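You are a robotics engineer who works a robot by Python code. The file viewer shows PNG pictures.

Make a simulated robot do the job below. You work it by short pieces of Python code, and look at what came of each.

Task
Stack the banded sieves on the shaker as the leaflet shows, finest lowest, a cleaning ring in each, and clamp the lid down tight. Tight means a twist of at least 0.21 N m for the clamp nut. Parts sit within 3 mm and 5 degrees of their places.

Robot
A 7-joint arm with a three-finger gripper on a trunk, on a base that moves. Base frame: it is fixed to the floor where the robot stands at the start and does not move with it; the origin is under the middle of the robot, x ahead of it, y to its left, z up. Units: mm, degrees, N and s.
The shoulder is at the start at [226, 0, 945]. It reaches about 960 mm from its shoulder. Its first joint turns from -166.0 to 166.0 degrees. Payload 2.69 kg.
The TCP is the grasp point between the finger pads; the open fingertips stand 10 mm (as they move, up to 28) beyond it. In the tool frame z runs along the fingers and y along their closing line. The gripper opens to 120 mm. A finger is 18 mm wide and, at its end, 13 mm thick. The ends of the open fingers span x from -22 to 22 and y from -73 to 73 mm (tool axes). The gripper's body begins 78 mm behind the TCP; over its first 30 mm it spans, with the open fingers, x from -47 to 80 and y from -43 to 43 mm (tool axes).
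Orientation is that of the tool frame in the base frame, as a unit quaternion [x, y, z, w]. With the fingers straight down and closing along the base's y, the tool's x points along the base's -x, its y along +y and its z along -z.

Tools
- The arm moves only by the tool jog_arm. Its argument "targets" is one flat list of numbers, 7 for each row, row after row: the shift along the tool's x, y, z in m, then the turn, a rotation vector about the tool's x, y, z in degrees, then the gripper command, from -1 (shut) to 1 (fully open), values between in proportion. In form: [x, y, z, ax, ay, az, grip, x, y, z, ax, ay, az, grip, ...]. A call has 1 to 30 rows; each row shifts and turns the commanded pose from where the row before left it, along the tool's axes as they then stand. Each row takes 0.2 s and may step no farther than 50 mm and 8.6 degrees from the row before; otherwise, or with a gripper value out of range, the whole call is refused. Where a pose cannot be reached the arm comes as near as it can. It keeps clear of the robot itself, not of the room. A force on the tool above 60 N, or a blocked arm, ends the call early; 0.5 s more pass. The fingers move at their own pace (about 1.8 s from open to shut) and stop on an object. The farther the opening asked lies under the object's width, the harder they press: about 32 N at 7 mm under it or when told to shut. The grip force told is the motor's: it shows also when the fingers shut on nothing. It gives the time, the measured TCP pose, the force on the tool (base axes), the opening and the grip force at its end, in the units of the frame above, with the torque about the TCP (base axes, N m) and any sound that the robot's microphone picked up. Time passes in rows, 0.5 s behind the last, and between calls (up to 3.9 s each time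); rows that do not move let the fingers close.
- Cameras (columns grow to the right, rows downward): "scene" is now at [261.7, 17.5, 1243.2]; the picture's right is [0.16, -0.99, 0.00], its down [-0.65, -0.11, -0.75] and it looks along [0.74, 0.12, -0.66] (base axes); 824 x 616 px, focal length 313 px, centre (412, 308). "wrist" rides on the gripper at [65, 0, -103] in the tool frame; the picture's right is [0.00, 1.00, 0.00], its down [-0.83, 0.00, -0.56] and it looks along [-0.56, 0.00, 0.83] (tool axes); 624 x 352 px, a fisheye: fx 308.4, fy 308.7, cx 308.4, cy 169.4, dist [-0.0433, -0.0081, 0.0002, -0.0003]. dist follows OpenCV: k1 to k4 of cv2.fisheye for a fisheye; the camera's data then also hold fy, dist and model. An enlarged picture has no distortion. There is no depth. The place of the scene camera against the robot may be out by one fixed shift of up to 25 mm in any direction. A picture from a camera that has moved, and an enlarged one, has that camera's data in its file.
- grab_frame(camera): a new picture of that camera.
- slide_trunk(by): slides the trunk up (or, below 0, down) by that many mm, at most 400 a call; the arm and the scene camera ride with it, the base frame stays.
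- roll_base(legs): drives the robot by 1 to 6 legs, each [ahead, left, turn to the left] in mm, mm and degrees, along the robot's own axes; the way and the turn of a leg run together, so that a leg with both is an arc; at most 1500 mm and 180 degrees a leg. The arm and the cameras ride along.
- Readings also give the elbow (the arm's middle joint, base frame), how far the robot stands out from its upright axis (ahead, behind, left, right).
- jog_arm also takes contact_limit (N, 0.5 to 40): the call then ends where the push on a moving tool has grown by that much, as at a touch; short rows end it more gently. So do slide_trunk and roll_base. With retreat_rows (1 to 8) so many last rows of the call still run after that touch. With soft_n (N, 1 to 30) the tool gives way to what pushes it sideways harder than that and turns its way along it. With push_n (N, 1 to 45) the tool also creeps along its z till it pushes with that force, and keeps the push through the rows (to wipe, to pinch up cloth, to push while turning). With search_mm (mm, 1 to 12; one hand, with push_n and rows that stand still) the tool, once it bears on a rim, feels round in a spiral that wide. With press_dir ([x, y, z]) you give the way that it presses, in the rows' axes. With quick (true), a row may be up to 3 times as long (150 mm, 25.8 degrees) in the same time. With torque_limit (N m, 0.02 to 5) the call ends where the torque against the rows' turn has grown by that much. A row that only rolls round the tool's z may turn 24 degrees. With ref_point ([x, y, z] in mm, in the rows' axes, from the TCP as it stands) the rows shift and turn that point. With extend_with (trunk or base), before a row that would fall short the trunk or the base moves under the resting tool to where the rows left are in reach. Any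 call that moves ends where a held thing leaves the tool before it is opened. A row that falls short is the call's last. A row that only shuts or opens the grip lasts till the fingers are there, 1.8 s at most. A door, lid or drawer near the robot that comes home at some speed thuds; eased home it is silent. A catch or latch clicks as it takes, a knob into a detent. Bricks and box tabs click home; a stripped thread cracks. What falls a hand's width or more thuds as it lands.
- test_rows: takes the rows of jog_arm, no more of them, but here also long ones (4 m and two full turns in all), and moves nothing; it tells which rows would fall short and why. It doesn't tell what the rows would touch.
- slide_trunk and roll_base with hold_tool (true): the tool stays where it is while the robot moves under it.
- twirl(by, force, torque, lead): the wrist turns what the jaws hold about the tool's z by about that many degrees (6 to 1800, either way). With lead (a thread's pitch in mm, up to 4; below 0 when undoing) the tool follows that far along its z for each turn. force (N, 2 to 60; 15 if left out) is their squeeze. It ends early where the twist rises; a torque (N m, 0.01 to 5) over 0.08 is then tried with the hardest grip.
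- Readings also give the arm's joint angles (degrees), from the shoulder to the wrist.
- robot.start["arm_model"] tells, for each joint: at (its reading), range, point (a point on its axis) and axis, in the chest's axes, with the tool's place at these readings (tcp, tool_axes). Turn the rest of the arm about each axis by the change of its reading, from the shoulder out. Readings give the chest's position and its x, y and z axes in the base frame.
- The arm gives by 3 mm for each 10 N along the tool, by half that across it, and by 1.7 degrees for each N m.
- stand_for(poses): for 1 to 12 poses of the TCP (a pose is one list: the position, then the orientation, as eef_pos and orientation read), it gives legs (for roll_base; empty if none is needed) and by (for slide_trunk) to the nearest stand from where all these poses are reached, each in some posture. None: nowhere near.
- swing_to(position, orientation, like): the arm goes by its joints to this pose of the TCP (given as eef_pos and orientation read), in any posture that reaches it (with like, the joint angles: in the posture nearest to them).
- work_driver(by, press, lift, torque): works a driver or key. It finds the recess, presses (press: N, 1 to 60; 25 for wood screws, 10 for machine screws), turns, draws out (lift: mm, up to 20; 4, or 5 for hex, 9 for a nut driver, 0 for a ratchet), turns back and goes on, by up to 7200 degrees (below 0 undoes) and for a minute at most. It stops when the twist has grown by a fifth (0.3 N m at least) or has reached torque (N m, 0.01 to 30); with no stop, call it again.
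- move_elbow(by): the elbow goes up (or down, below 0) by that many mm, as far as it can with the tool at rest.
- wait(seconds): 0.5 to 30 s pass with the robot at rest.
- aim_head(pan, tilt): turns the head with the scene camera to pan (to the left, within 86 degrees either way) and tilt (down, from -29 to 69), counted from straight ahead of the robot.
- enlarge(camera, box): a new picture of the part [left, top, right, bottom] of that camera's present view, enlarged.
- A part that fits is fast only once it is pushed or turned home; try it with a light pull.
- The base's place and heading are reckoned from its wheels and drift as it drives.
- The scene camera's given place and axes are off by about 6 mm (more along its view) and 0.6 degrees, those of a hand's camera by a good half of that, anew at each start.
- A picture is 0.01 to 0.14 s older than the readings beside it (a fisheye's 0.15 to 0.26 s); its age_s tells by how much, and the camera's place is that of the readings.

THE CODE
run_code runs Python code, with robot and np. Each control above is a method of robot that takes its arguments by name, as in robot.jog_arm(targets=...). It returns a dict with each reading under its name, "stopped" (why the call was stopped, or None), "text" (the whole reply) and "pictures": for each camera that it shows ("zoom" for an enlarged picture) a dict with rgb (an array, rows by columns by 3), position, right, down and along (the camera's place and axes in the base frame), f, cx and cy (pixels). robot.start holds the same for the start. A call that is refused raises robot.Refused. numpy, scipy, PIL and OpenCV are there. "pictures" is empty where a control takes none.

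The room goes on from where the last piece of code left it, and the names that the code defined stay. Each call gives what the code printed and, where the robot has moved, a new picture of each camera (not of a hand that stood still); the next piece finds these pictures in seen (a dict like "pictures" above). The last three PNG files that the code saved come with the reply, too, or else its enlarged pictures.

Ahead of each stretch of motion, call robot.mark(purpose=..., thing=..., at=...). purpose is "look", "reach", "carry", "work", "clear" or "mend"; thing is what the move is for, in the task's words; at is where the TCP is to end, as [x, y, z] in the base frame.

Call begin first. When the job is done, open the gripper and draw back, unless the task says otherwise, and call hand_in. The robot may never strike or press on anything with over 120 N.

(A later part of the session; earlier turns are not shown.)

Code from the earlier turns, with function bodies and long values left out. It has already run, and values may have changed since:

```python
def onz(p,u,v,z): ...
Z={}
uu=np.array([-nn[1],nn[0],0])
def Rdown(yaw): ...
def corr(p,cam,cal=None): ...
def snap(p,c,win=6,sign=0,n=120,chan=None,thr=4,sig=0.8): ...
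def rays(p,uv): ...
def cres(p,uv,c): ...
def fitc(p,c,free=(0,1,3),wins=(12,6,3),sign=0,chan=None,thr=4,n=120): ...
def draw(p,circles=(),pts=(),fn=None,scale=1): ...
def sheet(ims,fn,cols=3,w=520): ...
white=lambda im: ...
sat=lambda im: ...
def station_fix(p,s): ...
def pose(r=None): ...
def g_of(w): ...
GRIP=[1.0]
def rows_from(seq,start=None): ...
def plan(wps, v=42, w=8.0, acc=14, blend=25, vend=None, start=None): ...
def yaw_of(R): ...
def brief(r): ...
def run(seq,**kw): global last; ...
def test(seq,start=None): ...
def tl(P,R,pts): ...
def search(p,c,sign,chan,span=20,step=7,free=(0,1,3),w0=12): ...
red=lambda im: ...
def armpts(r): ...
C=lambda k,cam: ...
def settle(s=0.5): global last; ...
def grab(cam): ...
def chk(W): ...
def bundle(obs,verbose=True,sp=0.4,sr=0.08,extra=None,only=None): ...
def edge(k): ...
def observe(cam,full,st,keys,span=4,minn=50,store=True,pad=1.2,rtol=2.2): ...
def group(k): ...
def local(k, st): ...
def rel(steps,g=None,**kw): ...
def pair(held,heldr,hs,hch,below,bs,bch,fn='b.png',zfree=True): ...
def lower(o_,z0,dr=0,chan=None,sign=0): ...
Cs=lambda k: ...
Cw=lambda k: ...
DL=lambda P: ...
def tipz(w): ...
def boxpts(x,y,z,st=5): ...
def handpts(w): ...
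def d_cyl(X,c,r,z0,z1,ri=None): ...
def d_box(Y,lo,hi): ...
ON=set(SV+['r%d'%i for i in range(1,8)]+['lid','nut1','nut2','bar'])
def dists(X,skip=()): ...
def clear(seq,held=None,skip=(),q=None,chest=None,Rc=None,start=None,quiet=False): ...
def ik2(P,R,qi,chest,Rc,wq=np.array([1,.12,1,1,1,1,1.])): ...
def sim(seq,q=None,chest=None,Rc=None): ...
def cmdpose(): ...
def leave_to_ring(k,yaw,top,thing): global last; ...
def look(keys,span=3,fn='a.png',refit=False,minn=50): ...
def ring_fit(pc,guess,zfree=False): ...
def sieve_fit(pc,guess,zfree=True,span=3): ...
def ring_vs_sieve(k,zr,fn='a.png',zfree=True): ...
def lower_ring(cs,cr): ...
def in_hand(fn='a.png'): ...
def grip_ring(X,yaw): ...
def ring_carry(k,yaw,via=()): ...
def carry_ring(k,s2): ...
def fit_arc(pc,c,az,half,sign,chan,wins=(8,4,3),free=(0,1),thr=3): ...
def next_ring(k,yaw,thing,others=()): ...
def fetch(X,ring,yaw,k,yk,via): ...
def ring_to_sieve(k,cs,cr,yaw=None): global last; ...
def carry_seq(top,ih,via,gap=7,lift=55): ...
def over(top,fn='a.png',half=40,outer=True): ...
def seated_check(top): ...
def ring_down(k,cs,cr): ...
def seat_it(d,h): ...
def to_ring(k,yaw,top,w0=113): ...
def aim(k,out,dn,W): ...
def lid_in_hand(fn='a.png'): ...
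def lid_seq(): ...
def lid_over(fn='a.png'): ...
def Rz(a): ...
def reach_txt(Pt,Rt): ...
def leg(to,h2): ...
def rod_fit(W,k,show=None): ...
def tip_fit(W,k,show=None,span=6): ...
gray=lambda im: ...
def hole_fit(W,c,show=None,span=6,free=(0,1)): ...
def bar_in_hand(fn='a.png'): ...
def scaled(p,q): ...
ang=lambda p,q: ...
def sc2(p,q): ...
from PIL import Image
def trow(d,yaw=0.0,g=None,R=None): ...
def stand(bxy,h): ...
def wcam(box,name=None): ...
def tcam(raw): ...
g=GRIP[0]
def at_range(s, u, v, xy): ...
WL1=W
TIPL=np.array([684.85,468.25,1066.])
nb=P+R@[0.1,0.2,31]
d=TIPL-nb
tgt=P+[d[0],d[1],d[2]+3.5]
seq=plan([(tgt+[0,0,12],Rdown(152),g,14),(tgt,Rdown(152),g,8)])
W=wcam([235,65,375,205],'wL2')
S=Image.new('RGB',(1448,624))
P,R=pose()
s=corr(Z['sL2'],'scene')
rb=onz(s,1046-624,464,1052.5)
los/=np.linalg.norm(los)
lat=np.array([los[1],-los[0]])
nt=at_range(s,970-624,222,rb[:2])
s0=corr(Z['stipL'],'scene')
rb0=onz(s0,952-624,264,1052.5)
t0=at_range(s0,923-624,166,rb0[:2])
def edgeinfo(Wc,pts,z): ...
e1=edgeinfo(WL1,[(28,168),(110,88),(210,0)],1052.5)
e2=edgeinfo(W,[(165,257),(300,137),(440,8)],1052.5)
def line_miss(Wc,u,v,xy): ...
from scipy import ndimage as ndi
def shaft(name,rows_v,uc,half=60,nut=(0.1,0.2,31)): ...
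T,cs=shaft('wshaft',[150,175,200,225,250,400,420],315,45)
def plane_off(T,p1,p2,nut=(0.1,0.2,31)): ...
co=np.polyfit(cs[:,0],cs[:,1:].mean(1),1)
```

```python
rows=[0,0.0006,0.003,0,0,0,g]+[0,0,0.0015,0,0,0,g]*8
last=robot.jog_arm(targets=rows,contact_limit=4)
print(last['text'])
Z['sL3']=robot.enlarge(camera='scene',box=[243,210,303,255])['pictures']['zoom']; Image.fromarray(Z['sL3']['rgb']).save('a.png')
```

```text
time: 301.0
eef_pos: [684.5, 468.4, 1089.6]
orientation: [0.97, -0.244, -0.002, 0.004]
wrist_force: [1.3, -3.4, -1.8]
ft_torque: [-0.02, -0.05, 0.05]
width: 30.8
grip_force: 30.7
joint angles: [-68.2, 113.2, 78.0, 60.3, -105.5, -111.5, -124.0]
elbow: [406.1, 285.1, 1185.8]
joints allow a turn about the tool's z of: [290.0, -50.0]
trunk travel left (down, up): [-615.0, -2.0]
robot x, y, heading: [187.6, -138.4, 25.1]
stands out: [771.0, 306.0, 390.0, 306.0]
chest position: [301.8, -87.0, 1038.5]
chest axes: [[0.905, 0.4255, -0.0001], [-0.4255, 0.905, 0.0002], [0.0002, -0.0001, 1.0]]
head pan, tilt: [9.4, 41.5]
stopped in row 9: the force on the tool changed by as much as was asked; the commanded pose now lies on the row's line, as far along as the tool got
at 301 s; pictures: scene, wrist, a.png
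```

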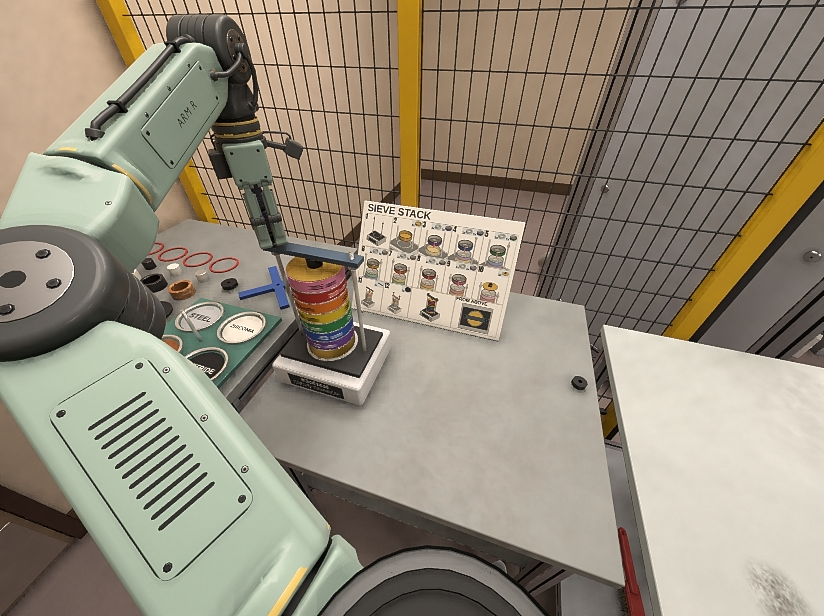

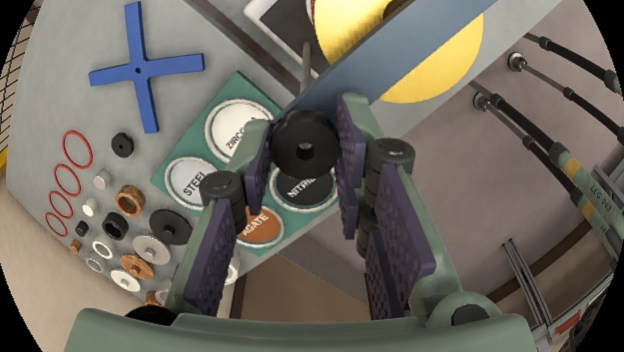

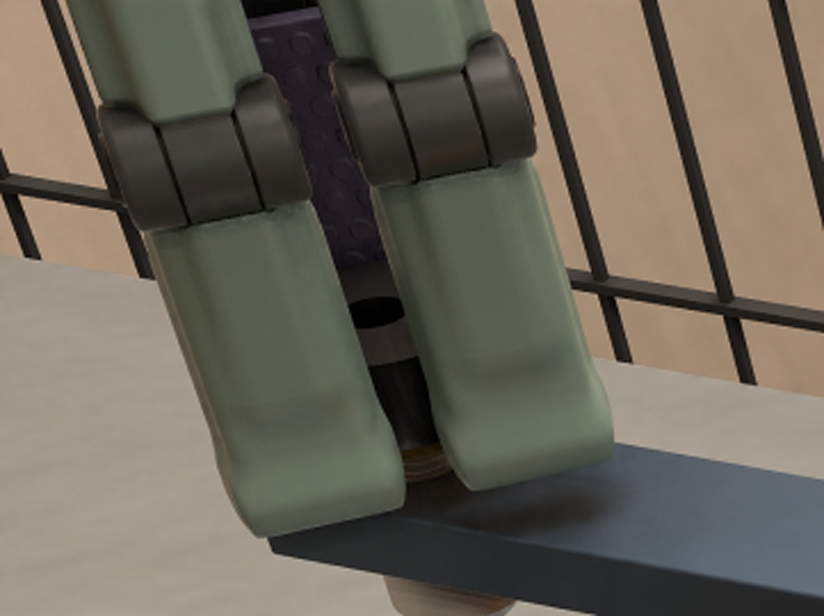

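```python
last=robot.wait(seconds=0.5); print(last['eef_pos'],last.get('mean force'),last['ft_torque'])
W=wcam([265,105,345,185],'wL3'); 
im=Z['wL3']['rgb'].astype(float); Image.fromarray(np.clip(255*(im/255)**0.6,0,255).astype('uint8')).save('a.png')
```

```text
[684.5, 468.4, 1089.6] [0.57, -4.4, -3.27] [-0.05, -0.03, 0.04]
at 301 s; pictures: scene, wrist, a.png
```

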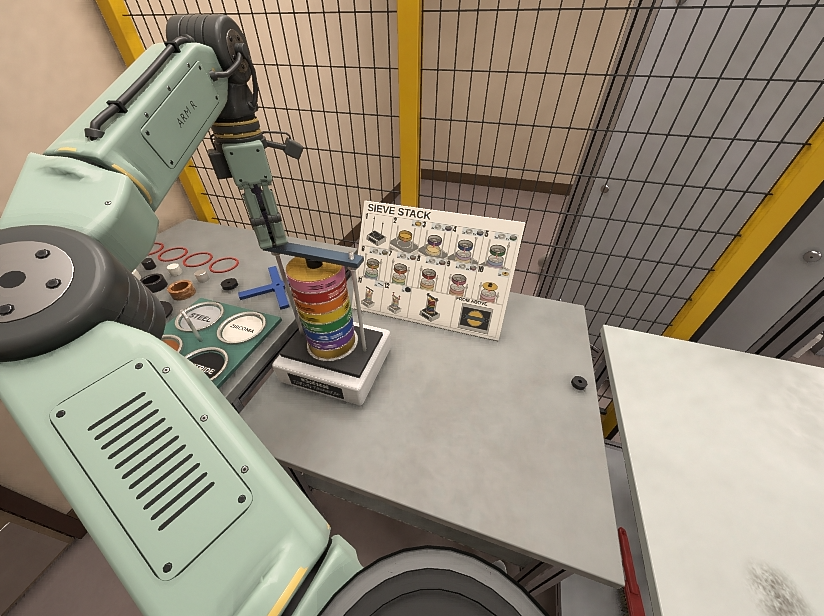

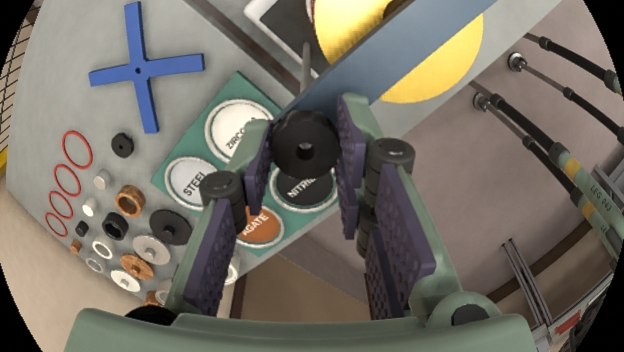

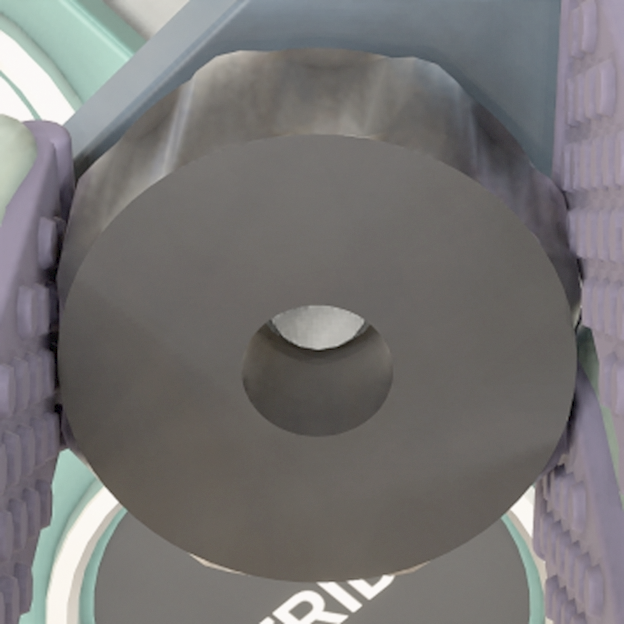

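```python
robot.mark(purpose='work',thing='clamp nut',at=[684.5,468,1084])
P,R=pose()
v=R.T@np.array([0.1,-0.6,-1.0])/1000
rows=[v[0],v[1],v[2],0,0,6,g]+[0,0,0,0,0,12,g]+[0,0,0,0,0,18,g]*13+[0,0,0,0,0,12,g]+[0,0,0,0,0,6,g]
print(robot.test_rows(targets=rows)['text'])
last=robot.jog_arm(targets=rows,push_n=3,torque_limit=0.2)
print(last['text'])
Z['sL4']=robot.enlarge(camera='scene',box=[243,215,303,260])['pictures']['zoom']; Image.fromarray(Z['sL4']['rgb']).save('a.png')
W=wcam([265,105,345,185],'wL4'); 
im=Z['wL4']['rgb'].astype(float); Image.fromarray(np.clip(255*(im/255)**0.6,0,255).astype('uint8')).save('b.png')
```

```text
every row is in reach
time: 305.3
eef_pos: [683.8, 466.6, 1090.0]
orientation: [0.857, 0.515, 0.0, 0.002]
wrist_force: [1.9, -1.4, 2.8]
ft_torque: [-0.05, 0.0, 0.05]
width: 30.5
grip_force: 31.1
joint angles: [-67.1, 108.1, 69.7, 60.9, -97.3, -116.1, 144.4]
elbow: [409.2, 295.4, 1161.1]
joints allow a turn about the tool's z of: [20.0, -310.0]
trunk travel left (down, up): [-615.0, -2.0]
robot x, y, heading: [187.6, -138.4, 25.1]
stands out: [785.0, 306.0, 403.0, 306.0]
chest position: [301.8, -87.1, 1038.5]
chest axes: [[0.9049, 0.4255, 0.0], [-0.4255, 0.9049, 0.0003], [0.0001, -0.0003, 1.0]]
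head pan, tilt: [9.4, 41.5]
at 305 s; pictures: scene, wrist, a.png, b.png
```

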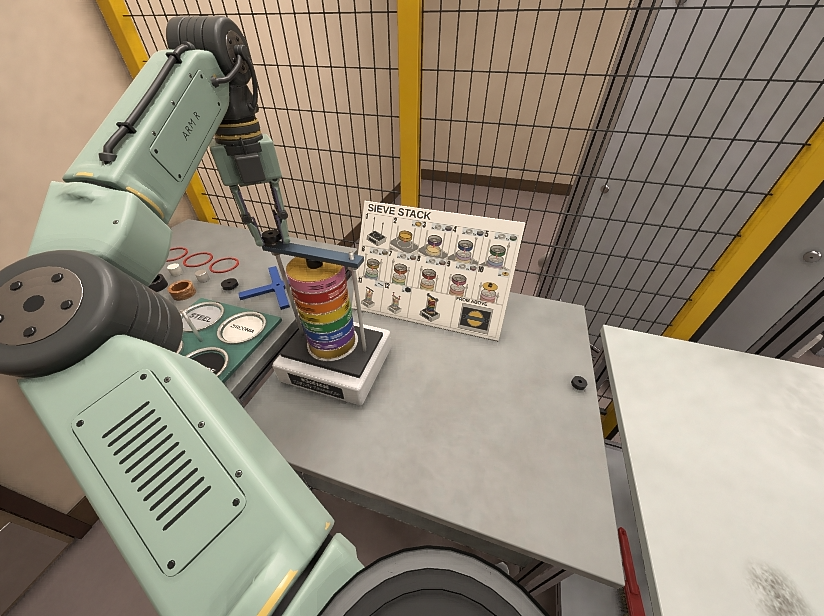

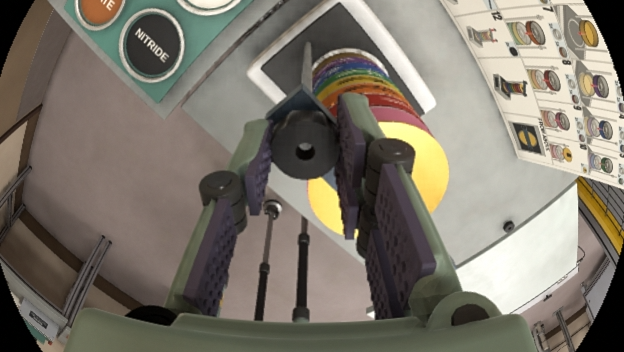

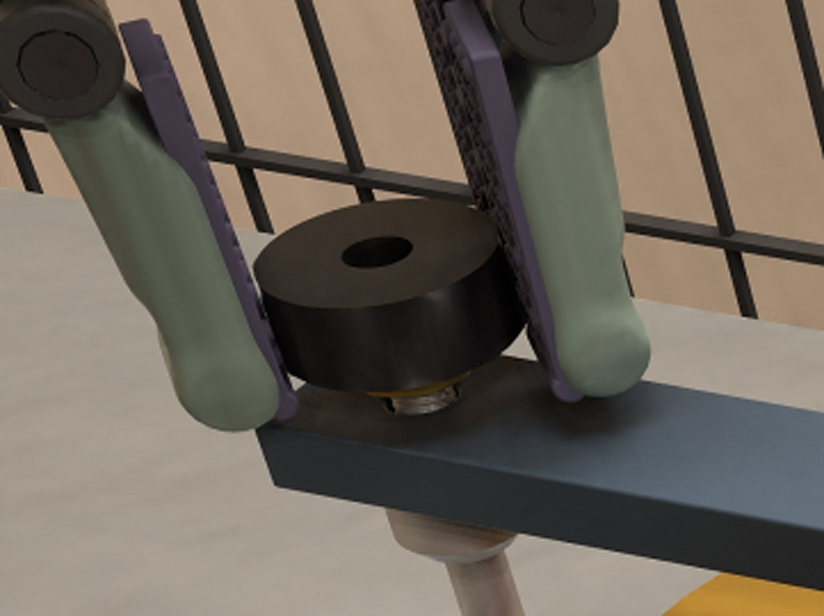

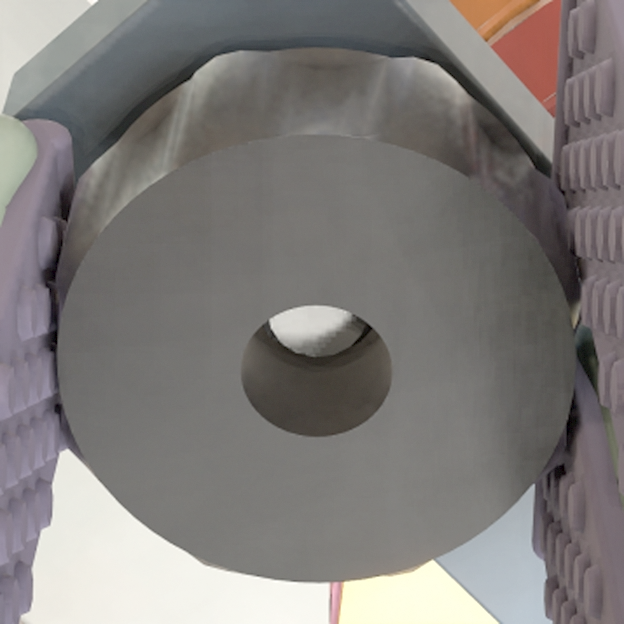

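```python
def tip_depth(name,u,v,r=2.9):
    T=tcam(Z[name]); 
    zs=np.linspace(10,35,251); xs=np.array([onz(T,u,v,z)[0] for z in zs]); return zs[np.argmin(abs(xs-(0.1-r)))]
print(tip_depth('wL3',317,349),tip_depth('wL4',316,357))
s=corr(Z['sL4'],'scene'); ax=np.array([686.4,464.4])
nt=at_range(s,377,251,ax); print('nut top',nt)
los=nt[:2]-s['position'][:2]; los/=np.linalg.norm(los); lat=np.array([los[1],-los[0]])
print('top front',at_range(s,395,307,nt[:2]-15*los),'disc bottom front',at_range(s,422,390,nt[:2]-15*los))
print('hub front',at_range(s,424,397,nt[:2]-6.5*los),'bar hole front',at_range(s,423,415,nt[:2]-4.9*los))
print('left tip',at_range(s,235,431,nt[:2]-8*los-22*lat),'pad',at_range(s,287,419,nt[:2]-8*los-16*lat),'right tip',at_range(s,605,396,nt[:2]-21*los+22*lat))
```

```text
10.0 20.6
nut top [ 686.594  464.291 1073.661]
top front [ 679.239  451.218 1072.898] disc bottom front [ 679.287  451.191 1061.03 ]
hub front [ 683.437  458.609 1055.705] bar hole front [ 683.527  460.394 1052.42 ]
left tip [ 662.564  468.603 1057.213] pad [ 668.141  465.486 1057.364] right tip [ 694.768  435.613 1058.02 ]
at 305 s; pictures: none, as the robot has not moved
```

```python
go=g_of(39)
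rows=[0,0,-0.0008,0,0,0,go]+[0,0,-0.0004,0,0,-12,go]+[0,0,-0.0003,0,0,-24,go]*5+[0,0,0,0,0,-12,go]
last=robot.jog_arm(targets=rows); GRIP[0]=go
brief(last)
last=robot.twirl(by=1500,force=15,torque=0.32,lead=1.25)
print(last['text'])
Z['sL5']=robot.enlarge(camera='scene',box=[243,215,303,260])['pictures']['zoom']; Image.fromarray(Z['sL5']['rgb']).save('a.png')
W=wcam([265,105,345,185],'wL5'); 
im=Z['wL5']['rgb'].astype(float); Image.fromarray(np.clip(255*(im/255)**0.6,0,255).astype('uint8')).save('b.png')
```

```text
t 307.5 P [ 684.   468.5 1090.8] yaw 26.3 zaxis [-0.17, -0.28] w 39.2 gf 0.0 F [0.3, 0.1, -0.3] T [0.01, -0.01, 0.02] 
  q [-68.6, 113.5, 78.6, 60.5, -106.1, -111.0, 1.5] elbow [404.2, 281.4, 1188.9] chest [302.4, -87.6, 1038.7] stopped: None
  >> joints allow a turn about the tool's z of: [170.0, -170.0]
time: 379.6
eef_pos: [685.1, 467.9, 1096.8]
orientation: [0.885, 0.465, 0.007, -0.003]
wrist_force: [-0.1, 1.0, -0.4]
mean force: [-0.11, -0.1, -0.09]
ft_torque: [-0.02, 0.01, -0.05]
width: 46.1
grip_force: 0.0
joint angles: [-67.5, 109.8, 70.7, 60.7, -98.8, -115.1, 151.1]
elbow: [409.5, 291.1, 1171.4]
trunk travel left (down, up): [-616.0, -2.0]
robot x, y, heading: [187.6, -138.4, 25.1]
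stands out: [788.0, 306.0, 394.0, 306.0]
chest position: [302.4, -87.7, 1037.2]
chest axes: [[0.9049, 0.4255, 0.0], [-0.4255, 0.9049, 0.0], [0.0, 0.0, 1.0]]
head pan, tilt: [9.4, 41.5]
fingers rolled: 1050.0
strokes: 7
at 380 s; pictures: scene, wrist, a.png, b.png
```

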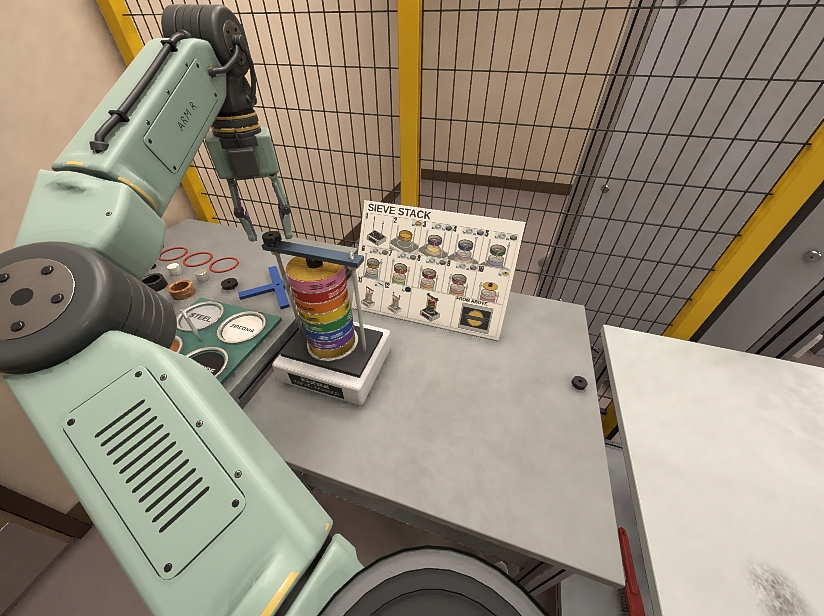

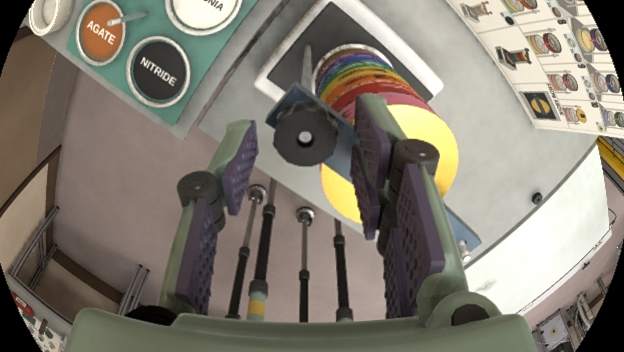

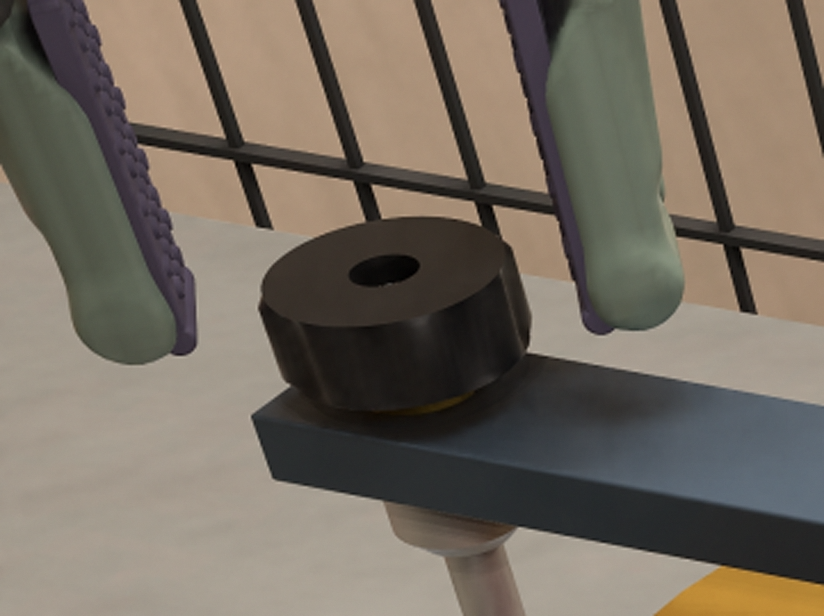

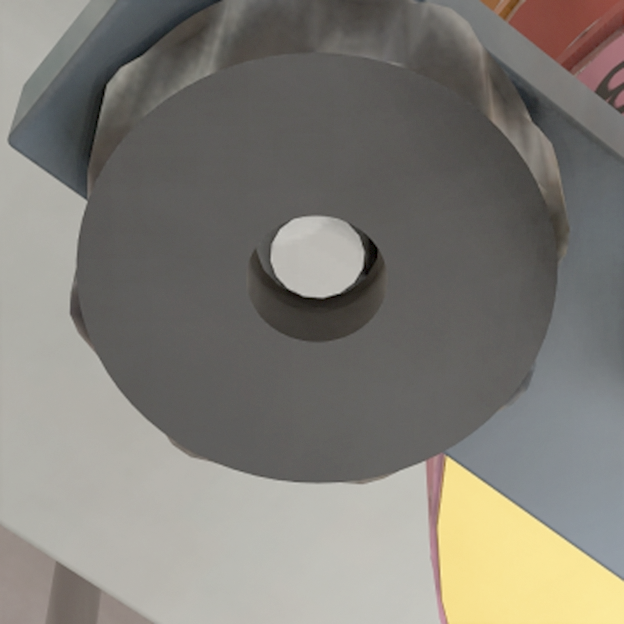

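```python
print({k:v for k,v in last.items() if k not in('text','pictures')})
s=corr(Z['sL5'],'scene')
cb=onz(s,252,414,1052.5); print('bar corner top',cb)
s0=corr(Z['stipL'],'scene'); cb0=onz(s0,784-624,290,1052.5); rb0=onz(s0,952-624,264,1052.5); print(cb0,rb0)
ax=cb[:2]+(rb0-cb0)[:2]
print('nut top',at_range(s,384,270,ax),'hub front',at_range(s,432,414,ax-6.5*los),'left tip',at_range(s,130,365,ax-8*los-30*lat))
T=tcam(Z['wL5']); P,R=pose(); print(P,R[:,2])
for z in [22,23,24,25,26,27]:
    c=onz(T,316,278,z); e=[np.linalg.norm(onz(T,u,v,z)[:2]-c[:2]) for u,v in [(78,268),(557,268),(316,53),(316,483)]]
    print(z,c,np.round(e,2),P+R@c)
```

```text
{'stopped': None, 'time': 379.6, 'eef_pos': [685.1, 467.9, 1096.8], 'orientation': [0.885, 0.465, 0.007, -0.003], 'wrist_force': [-0.1, 1.0, -0.4], 'mean force': [-0.11, -0.1, -0.09], 'ft_torque': [-0.02, 0.01, -0.05], 'width': 46.1, 'grip_force': 0.0, 'joint angles': [-67.5, 109.8, 70.7, 60.7, -98.8, -115.1, 151.1], 'elbow': [409.5, 291.1, 1171.4], 'trunk travel left (down, up)': [-616.0, -2.0], 'robot x, y, heading': [187.6, -138.4, 25.1], 'stands out': [788.0, 306.0, 394.0, 306.0], 'chest position': [302.4, -87.7, 1037.2], 'chest axes': [[0.9049, 0.4255, 0.0], [-0.4255, 0.9049, 0.0], [0.0, 0.0, 1.0]], 'head pan, tilt': [9.4, 41.5], 'fingers rolled': 1050.0, 'strokes': 7}
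bar corner top [ 669.781  477.482 1052.5  ]
[ 669.368  476.644 1052.5  ] [ 686.265  464.313 1052.5  ]
nut top [ 686.842  465.059 1069.695] hub front [ 683.859  459.279 1051.854] left tip [ 654.762  473.826 1067.688]
[ 685.1  467.9 1096.8] [ 0.01   0.012 -1.   ]
22 [ 2.083  0.19  22.   ] [14.35 14.53 14.45 14.77] [ 686.649  469.767 1074.834]
23 [ 1.55   0.177 23.   ] [14.47 14.65 14.57 14.89] [ 686.346  469.348 1073.826]
24 [ 1.017  0.163 24.   ] [14.58 14.76 14.69 15.01] [ 686.042  468.929 1072.818]
25 [ 0.484  0.15  25.   ] [14.7  14.88 14.8  15.13] [ 685.738  468.509 1071.81 ]
26 [-0.048  0.137 26.   ] [14.81 15.   14.92 15.25] [ 685.435  468.09  1070.802]
27 [-0.581  0.123 27.   ] [14.93 15.11 15.03 15.37] [ 685.131  467.671 1069.794]
at 380 s; pictures: none, as the robot has not moved
```

```python
def level_row(frac=0.8):
    P,R=pose(); z=R[:,2]; w=np.cross(z,[0,0,-1.]); return np.degrees(R.T@w)*frac
w=level_row(); print(w)
go=g_of(40)
rows=[0,0,0.001,w[0],w[1],-8,g_of(46)]+[0,0,0.0014,0,0,-20,g_of(45)]+[0,0,0.0014,0,0,-24,go]*4+[0,0,0.001,0,0,-12,go]
last=robot.jog_arm(targets=rows); GRIP[0]=go
brief(last)
W=wcam([265,105,345,185],'wL6'); T=tcam(Z['wL6'])
im=Z['wL6']['rgb'].astype(float); Image.fromarray(np.clip(255*(im/255)**0.6,0,255).astype('uint8')).save('b.png')
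last=robot.twirl(by=450,force=15,torque=0.32,lead=1.25)
print(last['text'])
Z['sL7']=robot.enlarge(camera='scene',box=[243,215,303,260])['pictures']['zoom']; Image.fromarray(Z['sL7']['rgb']).save('a.png')
W=wcam([265,105,345,185],'wL7'); 
im=Z['wL7']['rgb'].astype(float); Image.fromarray(np.clip(255*(im/255)**0.6,0,255).astype('uint8')).save('c.png')
```

```text
[ 0.055 -0.696  0.   ]
t 381.4 P [ 683.9  468.5 1087.5] yaw 11.9 zaxis [-0.24, 0.09] w 39.8 gf 0.0 F [0.0, 0.3, 0.6] T [0.04, 0.0, 0.03] 
  q [-68.9, 113.6, 78.9, 61.3, -106.3, -110.4, 15.5] elbow [406.9, 283.4, 1185.7] chest [302.1, -87.4, 1039.2] stopped: None
  >> joints allow a turn about the tool's z of: [150.0, -160.0]
time: 405.4
eef_pos: [684.8, 467.8, 1094.8]
orientation: [-0.639, 0.769, -0.001, -0.001]
wrist_force: [-0.2, 0.6, -0.2]
mean force: [-0.13, 0.17, 0.1]
ft_torque: [-0.05, -0.03, 0.0]
width: 45.9
grip_force: 0.1
joint angles: [-66.7, 108.8, 69.9, 59.9, -97.6, -116.3, -52.8]
elbow: [415.7, 289.4, 1165.8]
trunk travel left (down, up): [-616.0, -2.0]
robot x, y, heading: [187.6, -138.4, 25.1]
stands out: [758.0, 306.0, 389.0, 306.0]
chest position: [302.1, -87.4, 1039.3]
chest axes: [[0.9049, 0.4255, 0.0], [-0.4255, 0.9049, 0.0], [0.0, 0.0, 1.0]]
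head pan, tilt: [9.4, 41.5]
fingers rolled: 164.0
strokes: 4
stopped: the twist at the wrist rose to the torque asked for
at 405 s; pictures: scene, wrist, b.png, a.png, c.png
```

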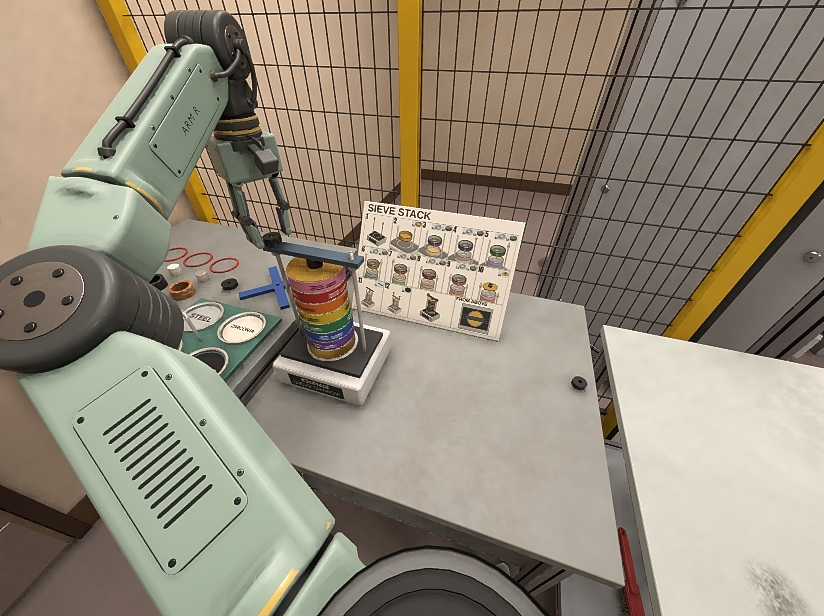

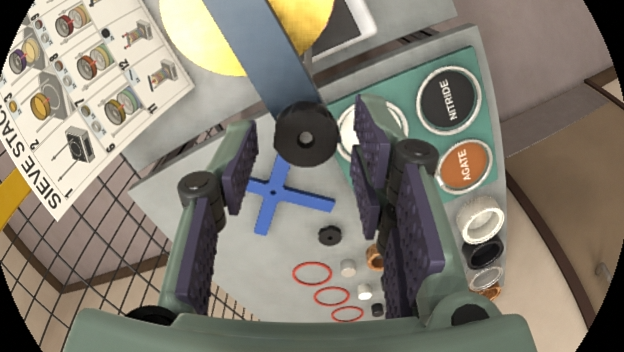

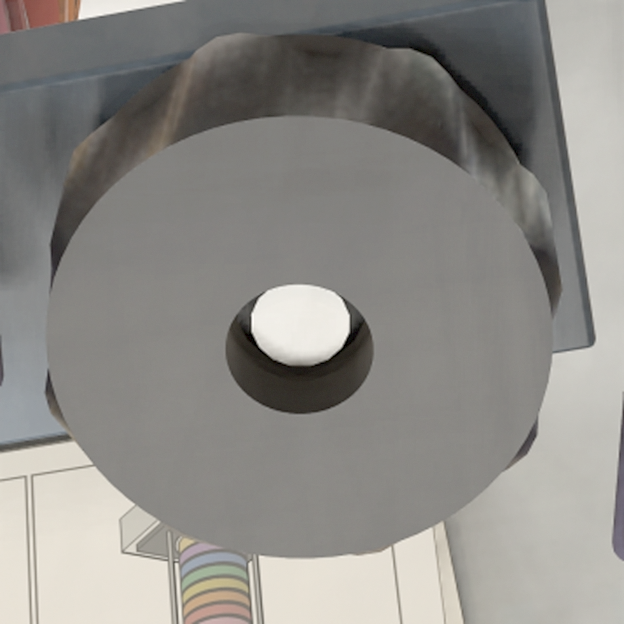

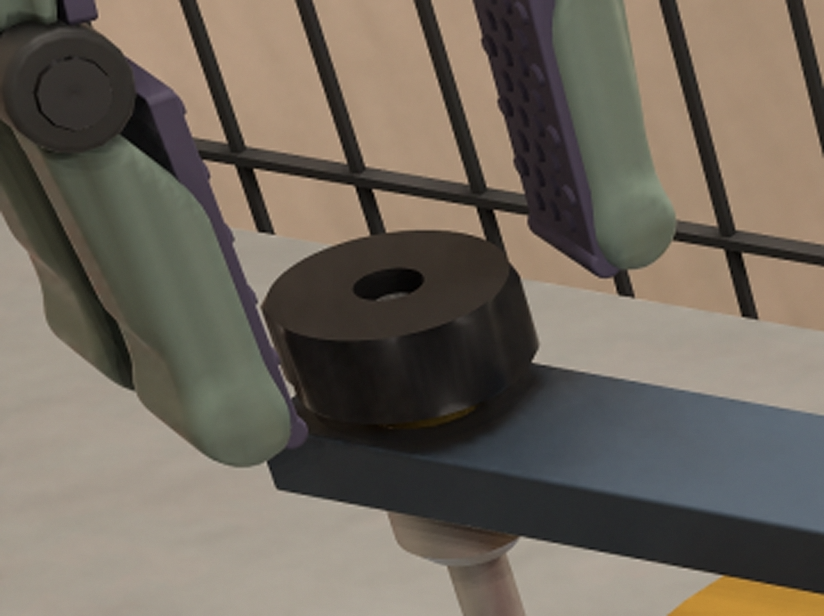

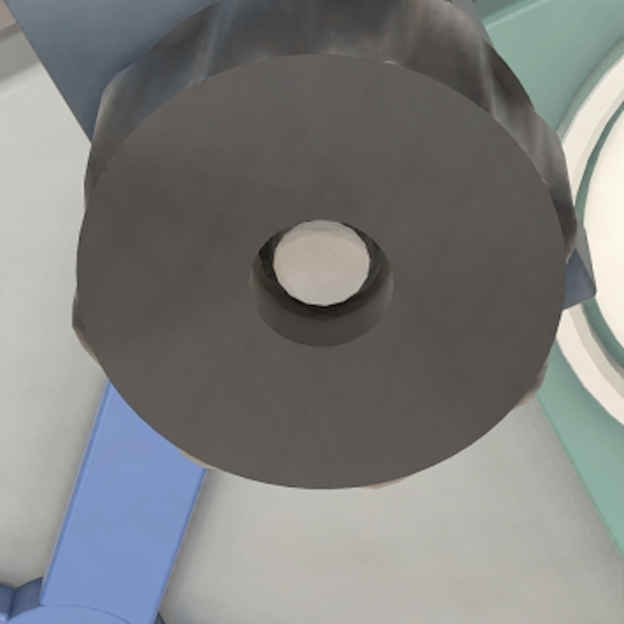

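```python
P,R=pose(); y0=yaw_of(R); print(y0)
n2=np.array([974,-102.,772.5])
go=g_of(50)
wps=[(P+[0,0,32],Rdown(y0),go,20),(np.array([700,330,1135.]),Rdown(y0-2),go,42),(np.array([800,100,1080.]),Rdown(y0-5),go,42),(n2+[-30,25,130],Rdown(70),go,42),(n2+[0,0,40],Rdown(70),go,30)]
seq=plan(wps,blend=50)
clear(seq,skip=('rodL',)); clear(seq); test(seq)
```

```text
79.44970407303934
24 rows; hand [('nut2', (29.4, 23)), ('stack', (30.0, 0)), ('rodR', (34.7, 6)), ('leaflet', (192.8, 23)), ('shaker', (247.6, 0))] 
   arm [('rodR', (145, 17)), ('stack', (162, 16)), ('rodL', (194, 0))] ikerr 0.0 end q [  -4.855  114.329  118.851   83.45  -119.927  -67.053 -110.853] elbow [ 698.092   96.113 1172.024]
24 rows; hand [('rodL', (16.1, 0)), ('nut2', (29.4, 23)), ('stack', (30.0, 0)), ('rodR', (34.7, 6)), ('leaflet', (192.8, 23))] 
   arm [('rodR', (145, 17)), ('stack', (162, 16)), ('rodL', (194, 0))] ikerr 0.0 end q [  -4.855  114.329  118.851   83.45  -119.927  -67.053 -110.853] elbow [ 698.092   96.113 1172.024]
24 rows: every row is in reach
at 405 s; pictures: scene, wrist
```

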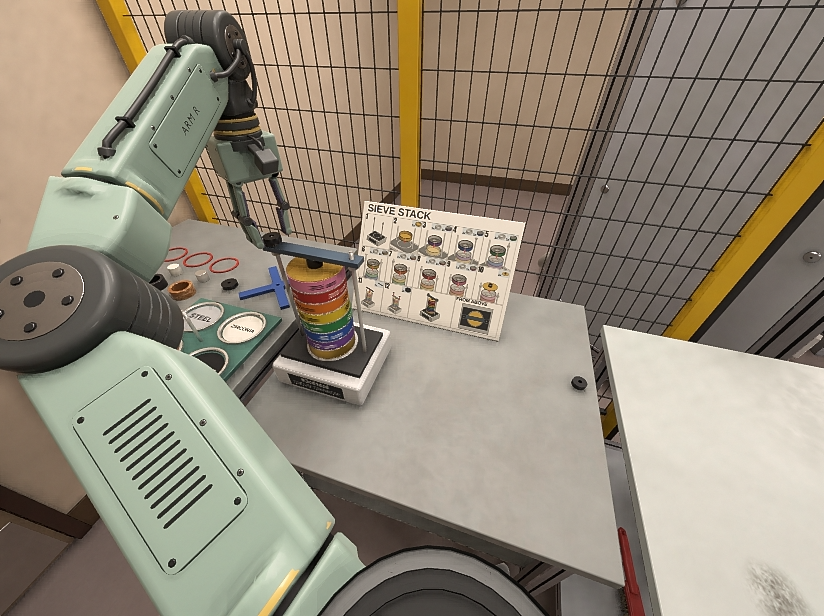

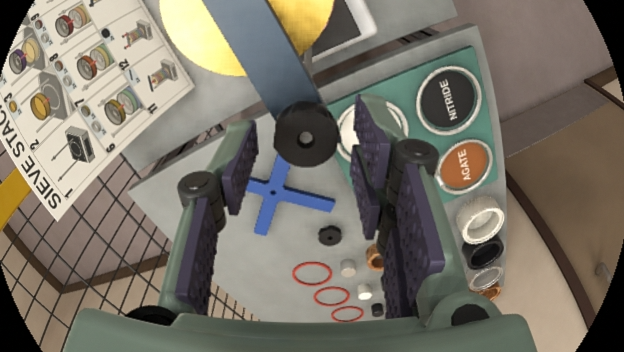

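```python
sC=corr(Z['snut2C'],'scene'); sD=corr(seen['scene'],'scene')
for z in [740,770,800,830,860]:
    a=onz(sC,490,0,z); b=onz(sC,824,355,z); c=onz(sD,604,326,z); d=onz(sD,659,610,z)
    print(z,'C',a[:2]@uu[:2],b[:2]@uu[:2],'D',c[:2]@uu[:2],d[:2]@uu[:2],'nut',n2[:2]@uu[:2])
wps[0]=(P+[0,0,40],Rdown(y0),go,20)
seq=plan(wps,blend=25)
for q in seq[:6]: print(q[0])
clear(seq,skip=('rodL',)); test(seq)
```

```text
740 C -450.5192817312736 -452.75824127525465 D -472.5739021666385 -461.3243185053467 nut -385.4580336793805
770 C -410.87769995888397 -413.00447085899657 D -456.23131243230955 -445.5450416588195 nut -385.4580336793805
800 C -371.23611818649437 -373.2507004427386 D -439.8887226979806 -429.7657648122924 nut -385.4580336793805
830 C -331.59453641410477 -333.4969300264805 D -423.54613296365176 -413.9864879657652 nut -385.4580336793805
860 C -291.952954641715 -293.7431596102225 D -407.20354322932286 -398.207211119238 nut -385.4580336793805
[ 684.8    467.8   1104.875]
[ 684.885  467.026 1123.315]
[ 686.023  456.709 1133.971]
[ 689.496  425.23  1134.862]
[ 693.974  384.63  1134.921]
[ 698.565  343.945 1134.903]
24 rows; hand [('nut2', (29.4, 23)), ('stack', (30.6, 0)), ('rodR', (35.3, 6)), ('leaflet', (192.8, 23)), ('shaker', (248.1, 0))] 
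   arm [('rodR', (152, 17)), ('stack', (169, 16)), ('rodL', (195, 0))] ikerr 0.0 end q [  -4.012  115.657  120.926   83.449 -121.99   -65.739 -109.993] elbow [ 697.475   90.851 1178.759]
24 rows: every row is in reach
at 405 s; pictures: scene, wrist
```

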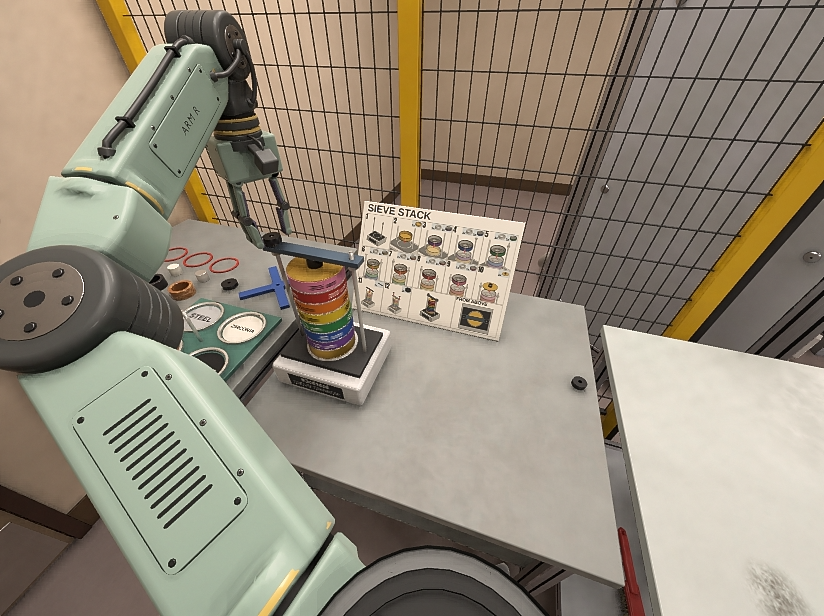

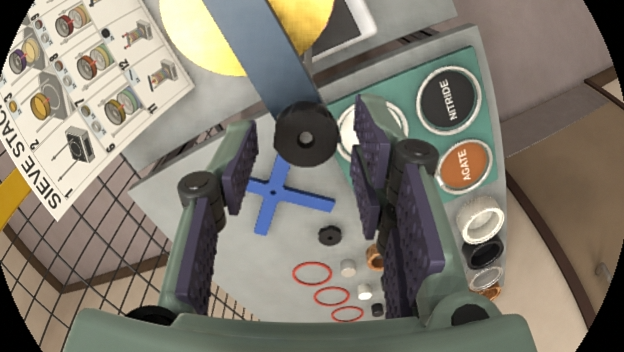

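```python
robot.mark(purpose='reach',thing='second clamp nut',at=list(n2))
run(seq); settle()
W=wcam([267,72,347,152],'wn2E'); Image.fromarray(W['rgb']).save('a.png')
Z['stipR']=robot.enlarge(camera='scene',box=[320,232,380,277])['pictures']['zoom']; Image.fromarray(Z['stipR']['rgb']).save('b.png')
```

```text
t 411.3 P [ 977.1 -102.7  813.2] yaw 70.4 zaxis [0.03, 0.16] w 50.4 gf 0.0 F [0.4, 1.0, -0.6] T [-0.02, 0.03, 0.02] 
  q [-10.1, 98.7, 98.3, 82.8, -99.7, -83.1, -116.7] elbow [704.3, 131.6, 1086.5] chest [303.0, -87.4, 1036.6] stopped: None
  >> joints allow a turn about the tool's z of: [280.0, -70.0]
at 412 s; pictures: scene, wrist, a.png, b.png
```

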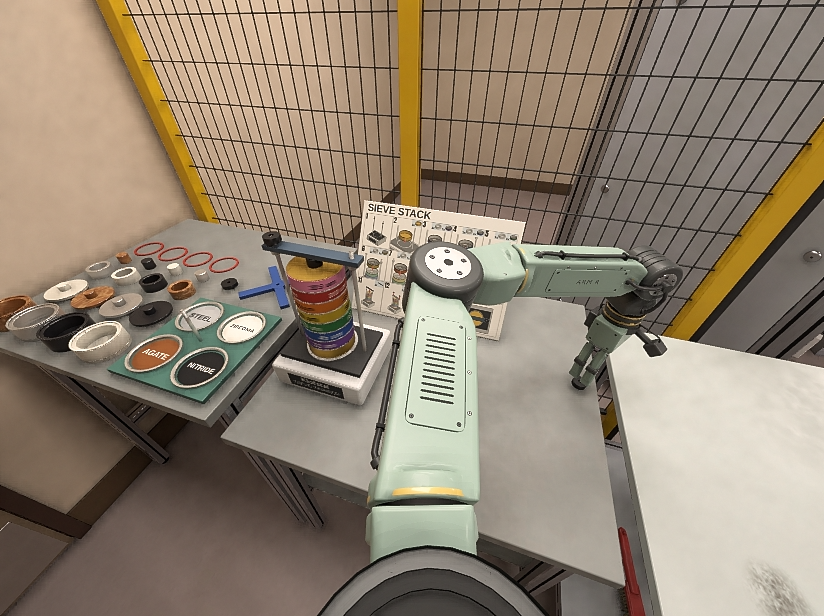

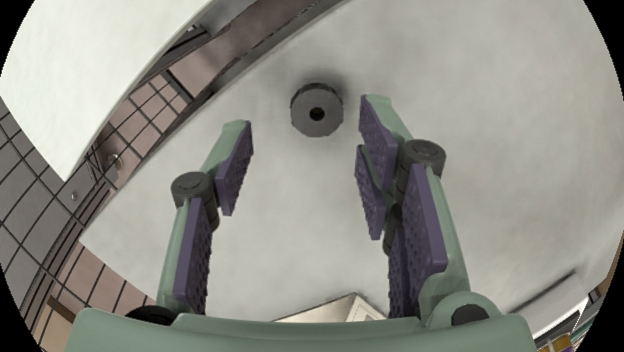

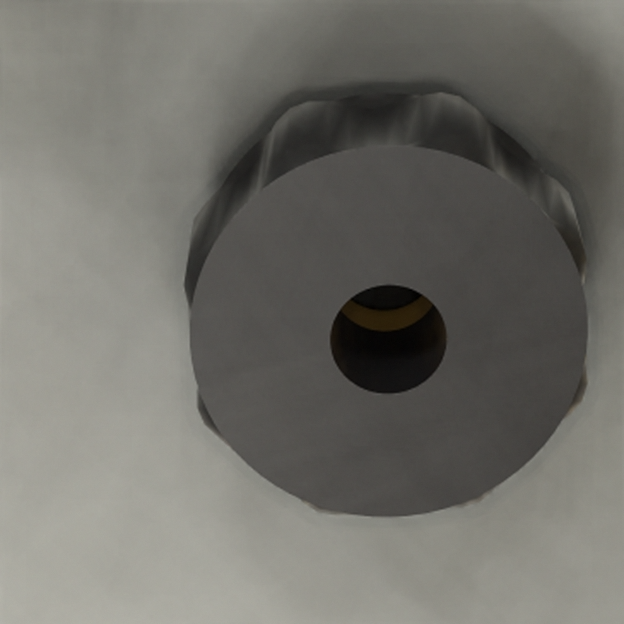

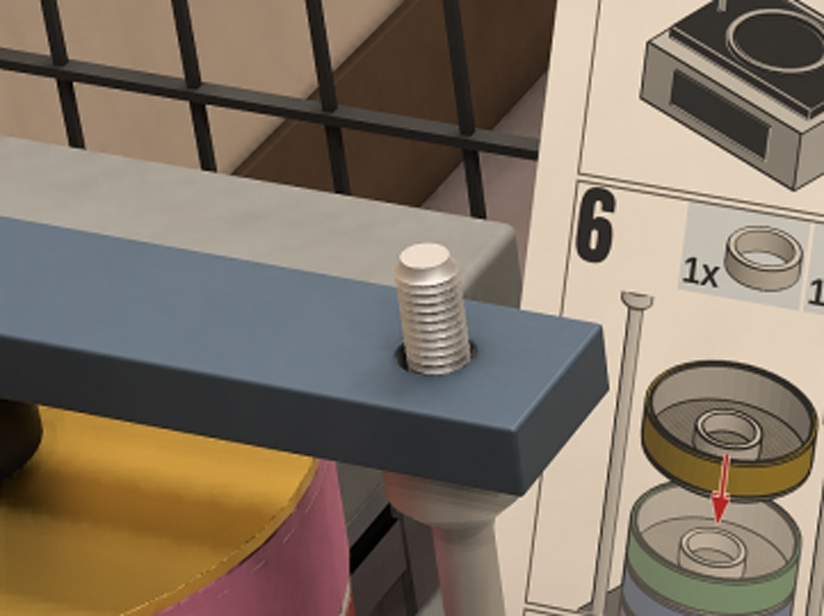

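```python
P,R=pose(); print(P)
for z in [754,755.3,757]:
    c=onz(W,388.5,339,z); e=[np.linalg.norm(onz(W,u,v,z)[:2]-c[:2]) for u,v in [(190,331),(588,331),(388,145),(388,516)]]
    print(z,c,np.round(e,2),R.T@(c-P))
c=onz(W,388.5,339,755.0)
robot.mark(purpose='reach',thing='second clamp nut',at=[c[0],c[1],772.3])
seq=plan([(np.array([c[0],c[1],790.]),Rdown(70.4),g_of(46),18),(np.array([c[0],c[1],772.3]),Rdown(70.4),g_of(42),9)])
seq.append((seq[-1][0],seq[-1][1],g_of(22)))
run(seq); settle()
W=wcam([255,90,355,190],'wn2G'); Image.fromarray(W['rgb']).save('a.png'); Tn=tcam(Z['wn2G'])
```

```text
[ 977.  -102.8  813.4]
754 [971.523 -99.451 754.   ] [15.11 15.16 15.08 15.16] [-1.148  6.255 59.406]
755.3 [971.368 -99.994 755.3  ] [14.99 15.04 14.96 15.04] [-0.589  6.22  58.105]
757 [ 971.165 -100.703  757.   ] [14.83 14.88 14.8  14.88] [ 0.142  6.174 56.403]
t 414.1 P [970.6 -99.4 771.6] yaw 70.3 zaxis [0.16, -0.03] w 30.8 gf 26.8 F [0.7, 0.1, 0.7] T [0.01, 0.0, 0.0] 
  q [-10.9, 95.7, 101.0, 84.5, -96.8, -79.4, -117.5] elbow [703.8, 140.1, 1069.0] chest [302.0, -86.4, 1039.1] stopped: None
  >> joints allow a turn about the tool's z of: [290.0, -50.0]
at 415 s; pictures: scene, wrist, a.png
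```

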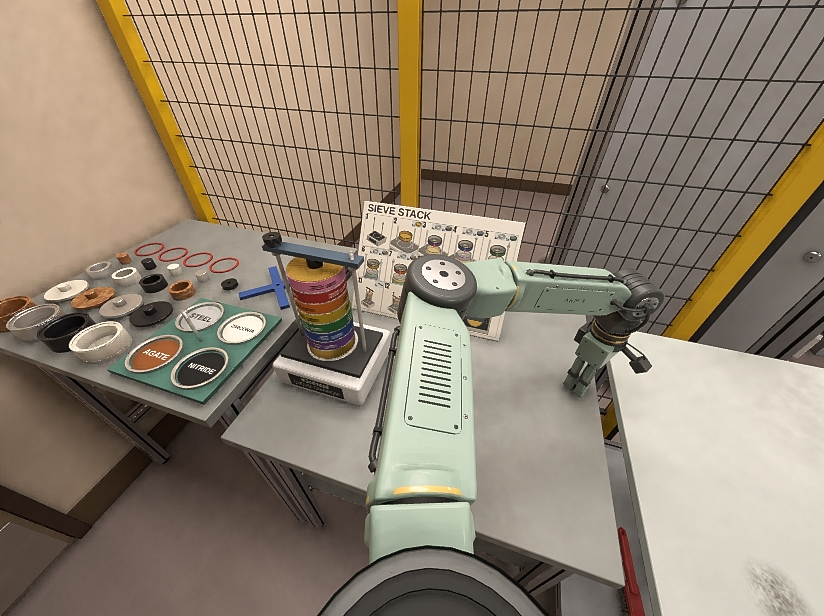

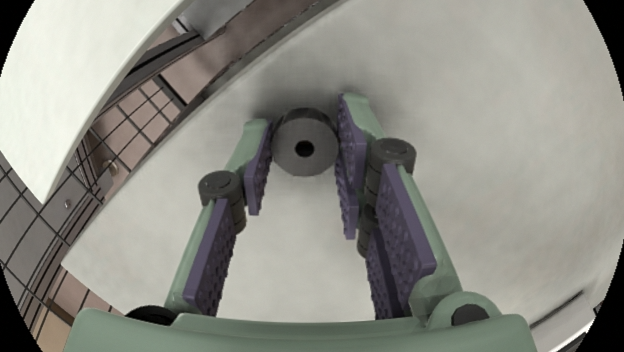

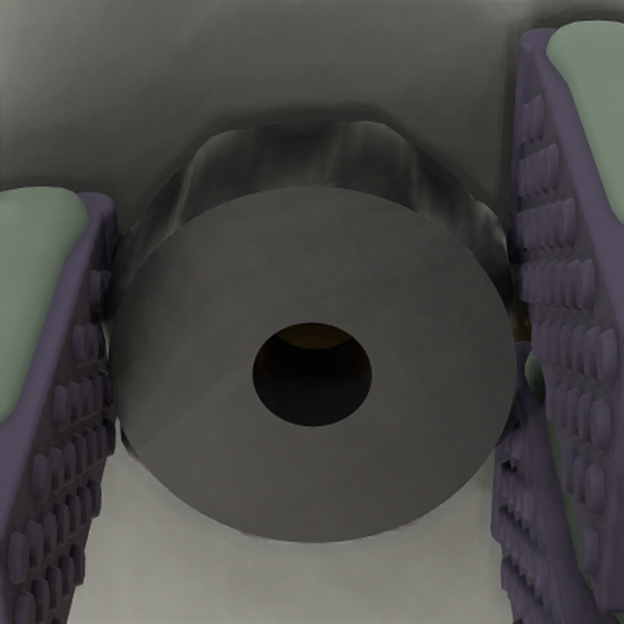

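```python
for z in [15,16,17]:
    c=onz(Tn,312,374.5,z); e=[np.linalg.norm(onz(Tn,u,v,z)[:2]-c[:2]) for u,v in [(110,364),(515,364),(312,185),(312,542)]]
    print(z,c,np.round(e,2))
ON.discard('nut2')
g=GRIP[0]; P,R=pose()
Rr=np.array([729.5,318.3,1144.])
wps=[(P+[0,0,60],Rdown(72),g,30),(np.array([900,-10,990.]),Rdown(95),g,42),(np.array([790,180,1135.]),Rdown(122),g,42),(Rr,Rdown(139),g,42)]
seq=plan(wps,blend=60)
clear(seq); t=robot.test_rows(targets=rows_from(seq))['text']; print(t)
if 'every row' in t:
    robot.mark(purpose='carry',thing='second clamp nut',at=[729.5,318.3,1091])
    run(seq); settle()
    W=wcam([265,80,345,160],'wR1'); 
    Z['sR1']=robot.enlarge(camera='scene',box=[305,195,405,270])['pictures']['zoom']
    S=Image.new('RGB',(1448,624)); S.paste(Image.fromarray(W['rgb']),(0,0)); S.paste(Image.fromarray(Z['sR1']['rgb']),(624,0)); S.save('a.png')
```

```text
15 [ 1.32 -0.12 15.  ] [14.68 14.75 14.89 14.86]
16 [ 0.749 -0.137 16.   ] [14.8  14.88 15.01 14.99]
17 [ 0.179 -0.154 17.   ] [14.93 15.   15.14 15.11]
19 rows; hand [('rodR', (49.1, 17)), ('stack', (74.7, 18)), ('rodL', (137.8, 18)), ('leaflet', (187.6, 0)), ('shaker', (292.3, 16))] 
   arm [('rodR', (74, 7)), ('stack', (82, 8)), ('rodL', (179, 9))] ikerr 0.1 end q [ -67.348  116.873   67.398   79.012 -114.676 -115.    -136.499] elbow [ 411.142  272.256 1213.877]
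every row is in reach
t 418.9 P [ 730.   322.9 1142.9] yaw 138.8 zaxis [-0.09, -0.58] w 30.8 gf 25.8 F [0.0, 0.3, -0.5] T [-0.01, -0.03, 0.0] 
  q [-67.6, 118.1, 69.3, 77.9, -116.0, -113.9, -134.8] elbow [410.4, 265.9, 1217.8] chest [302.0, -86.4, 1039.2] stopped: None
  >> joints allow a turn about the tool's z of: [300.0, -30.0]
at 419 s; pictures: scene, wrist, a.png
```

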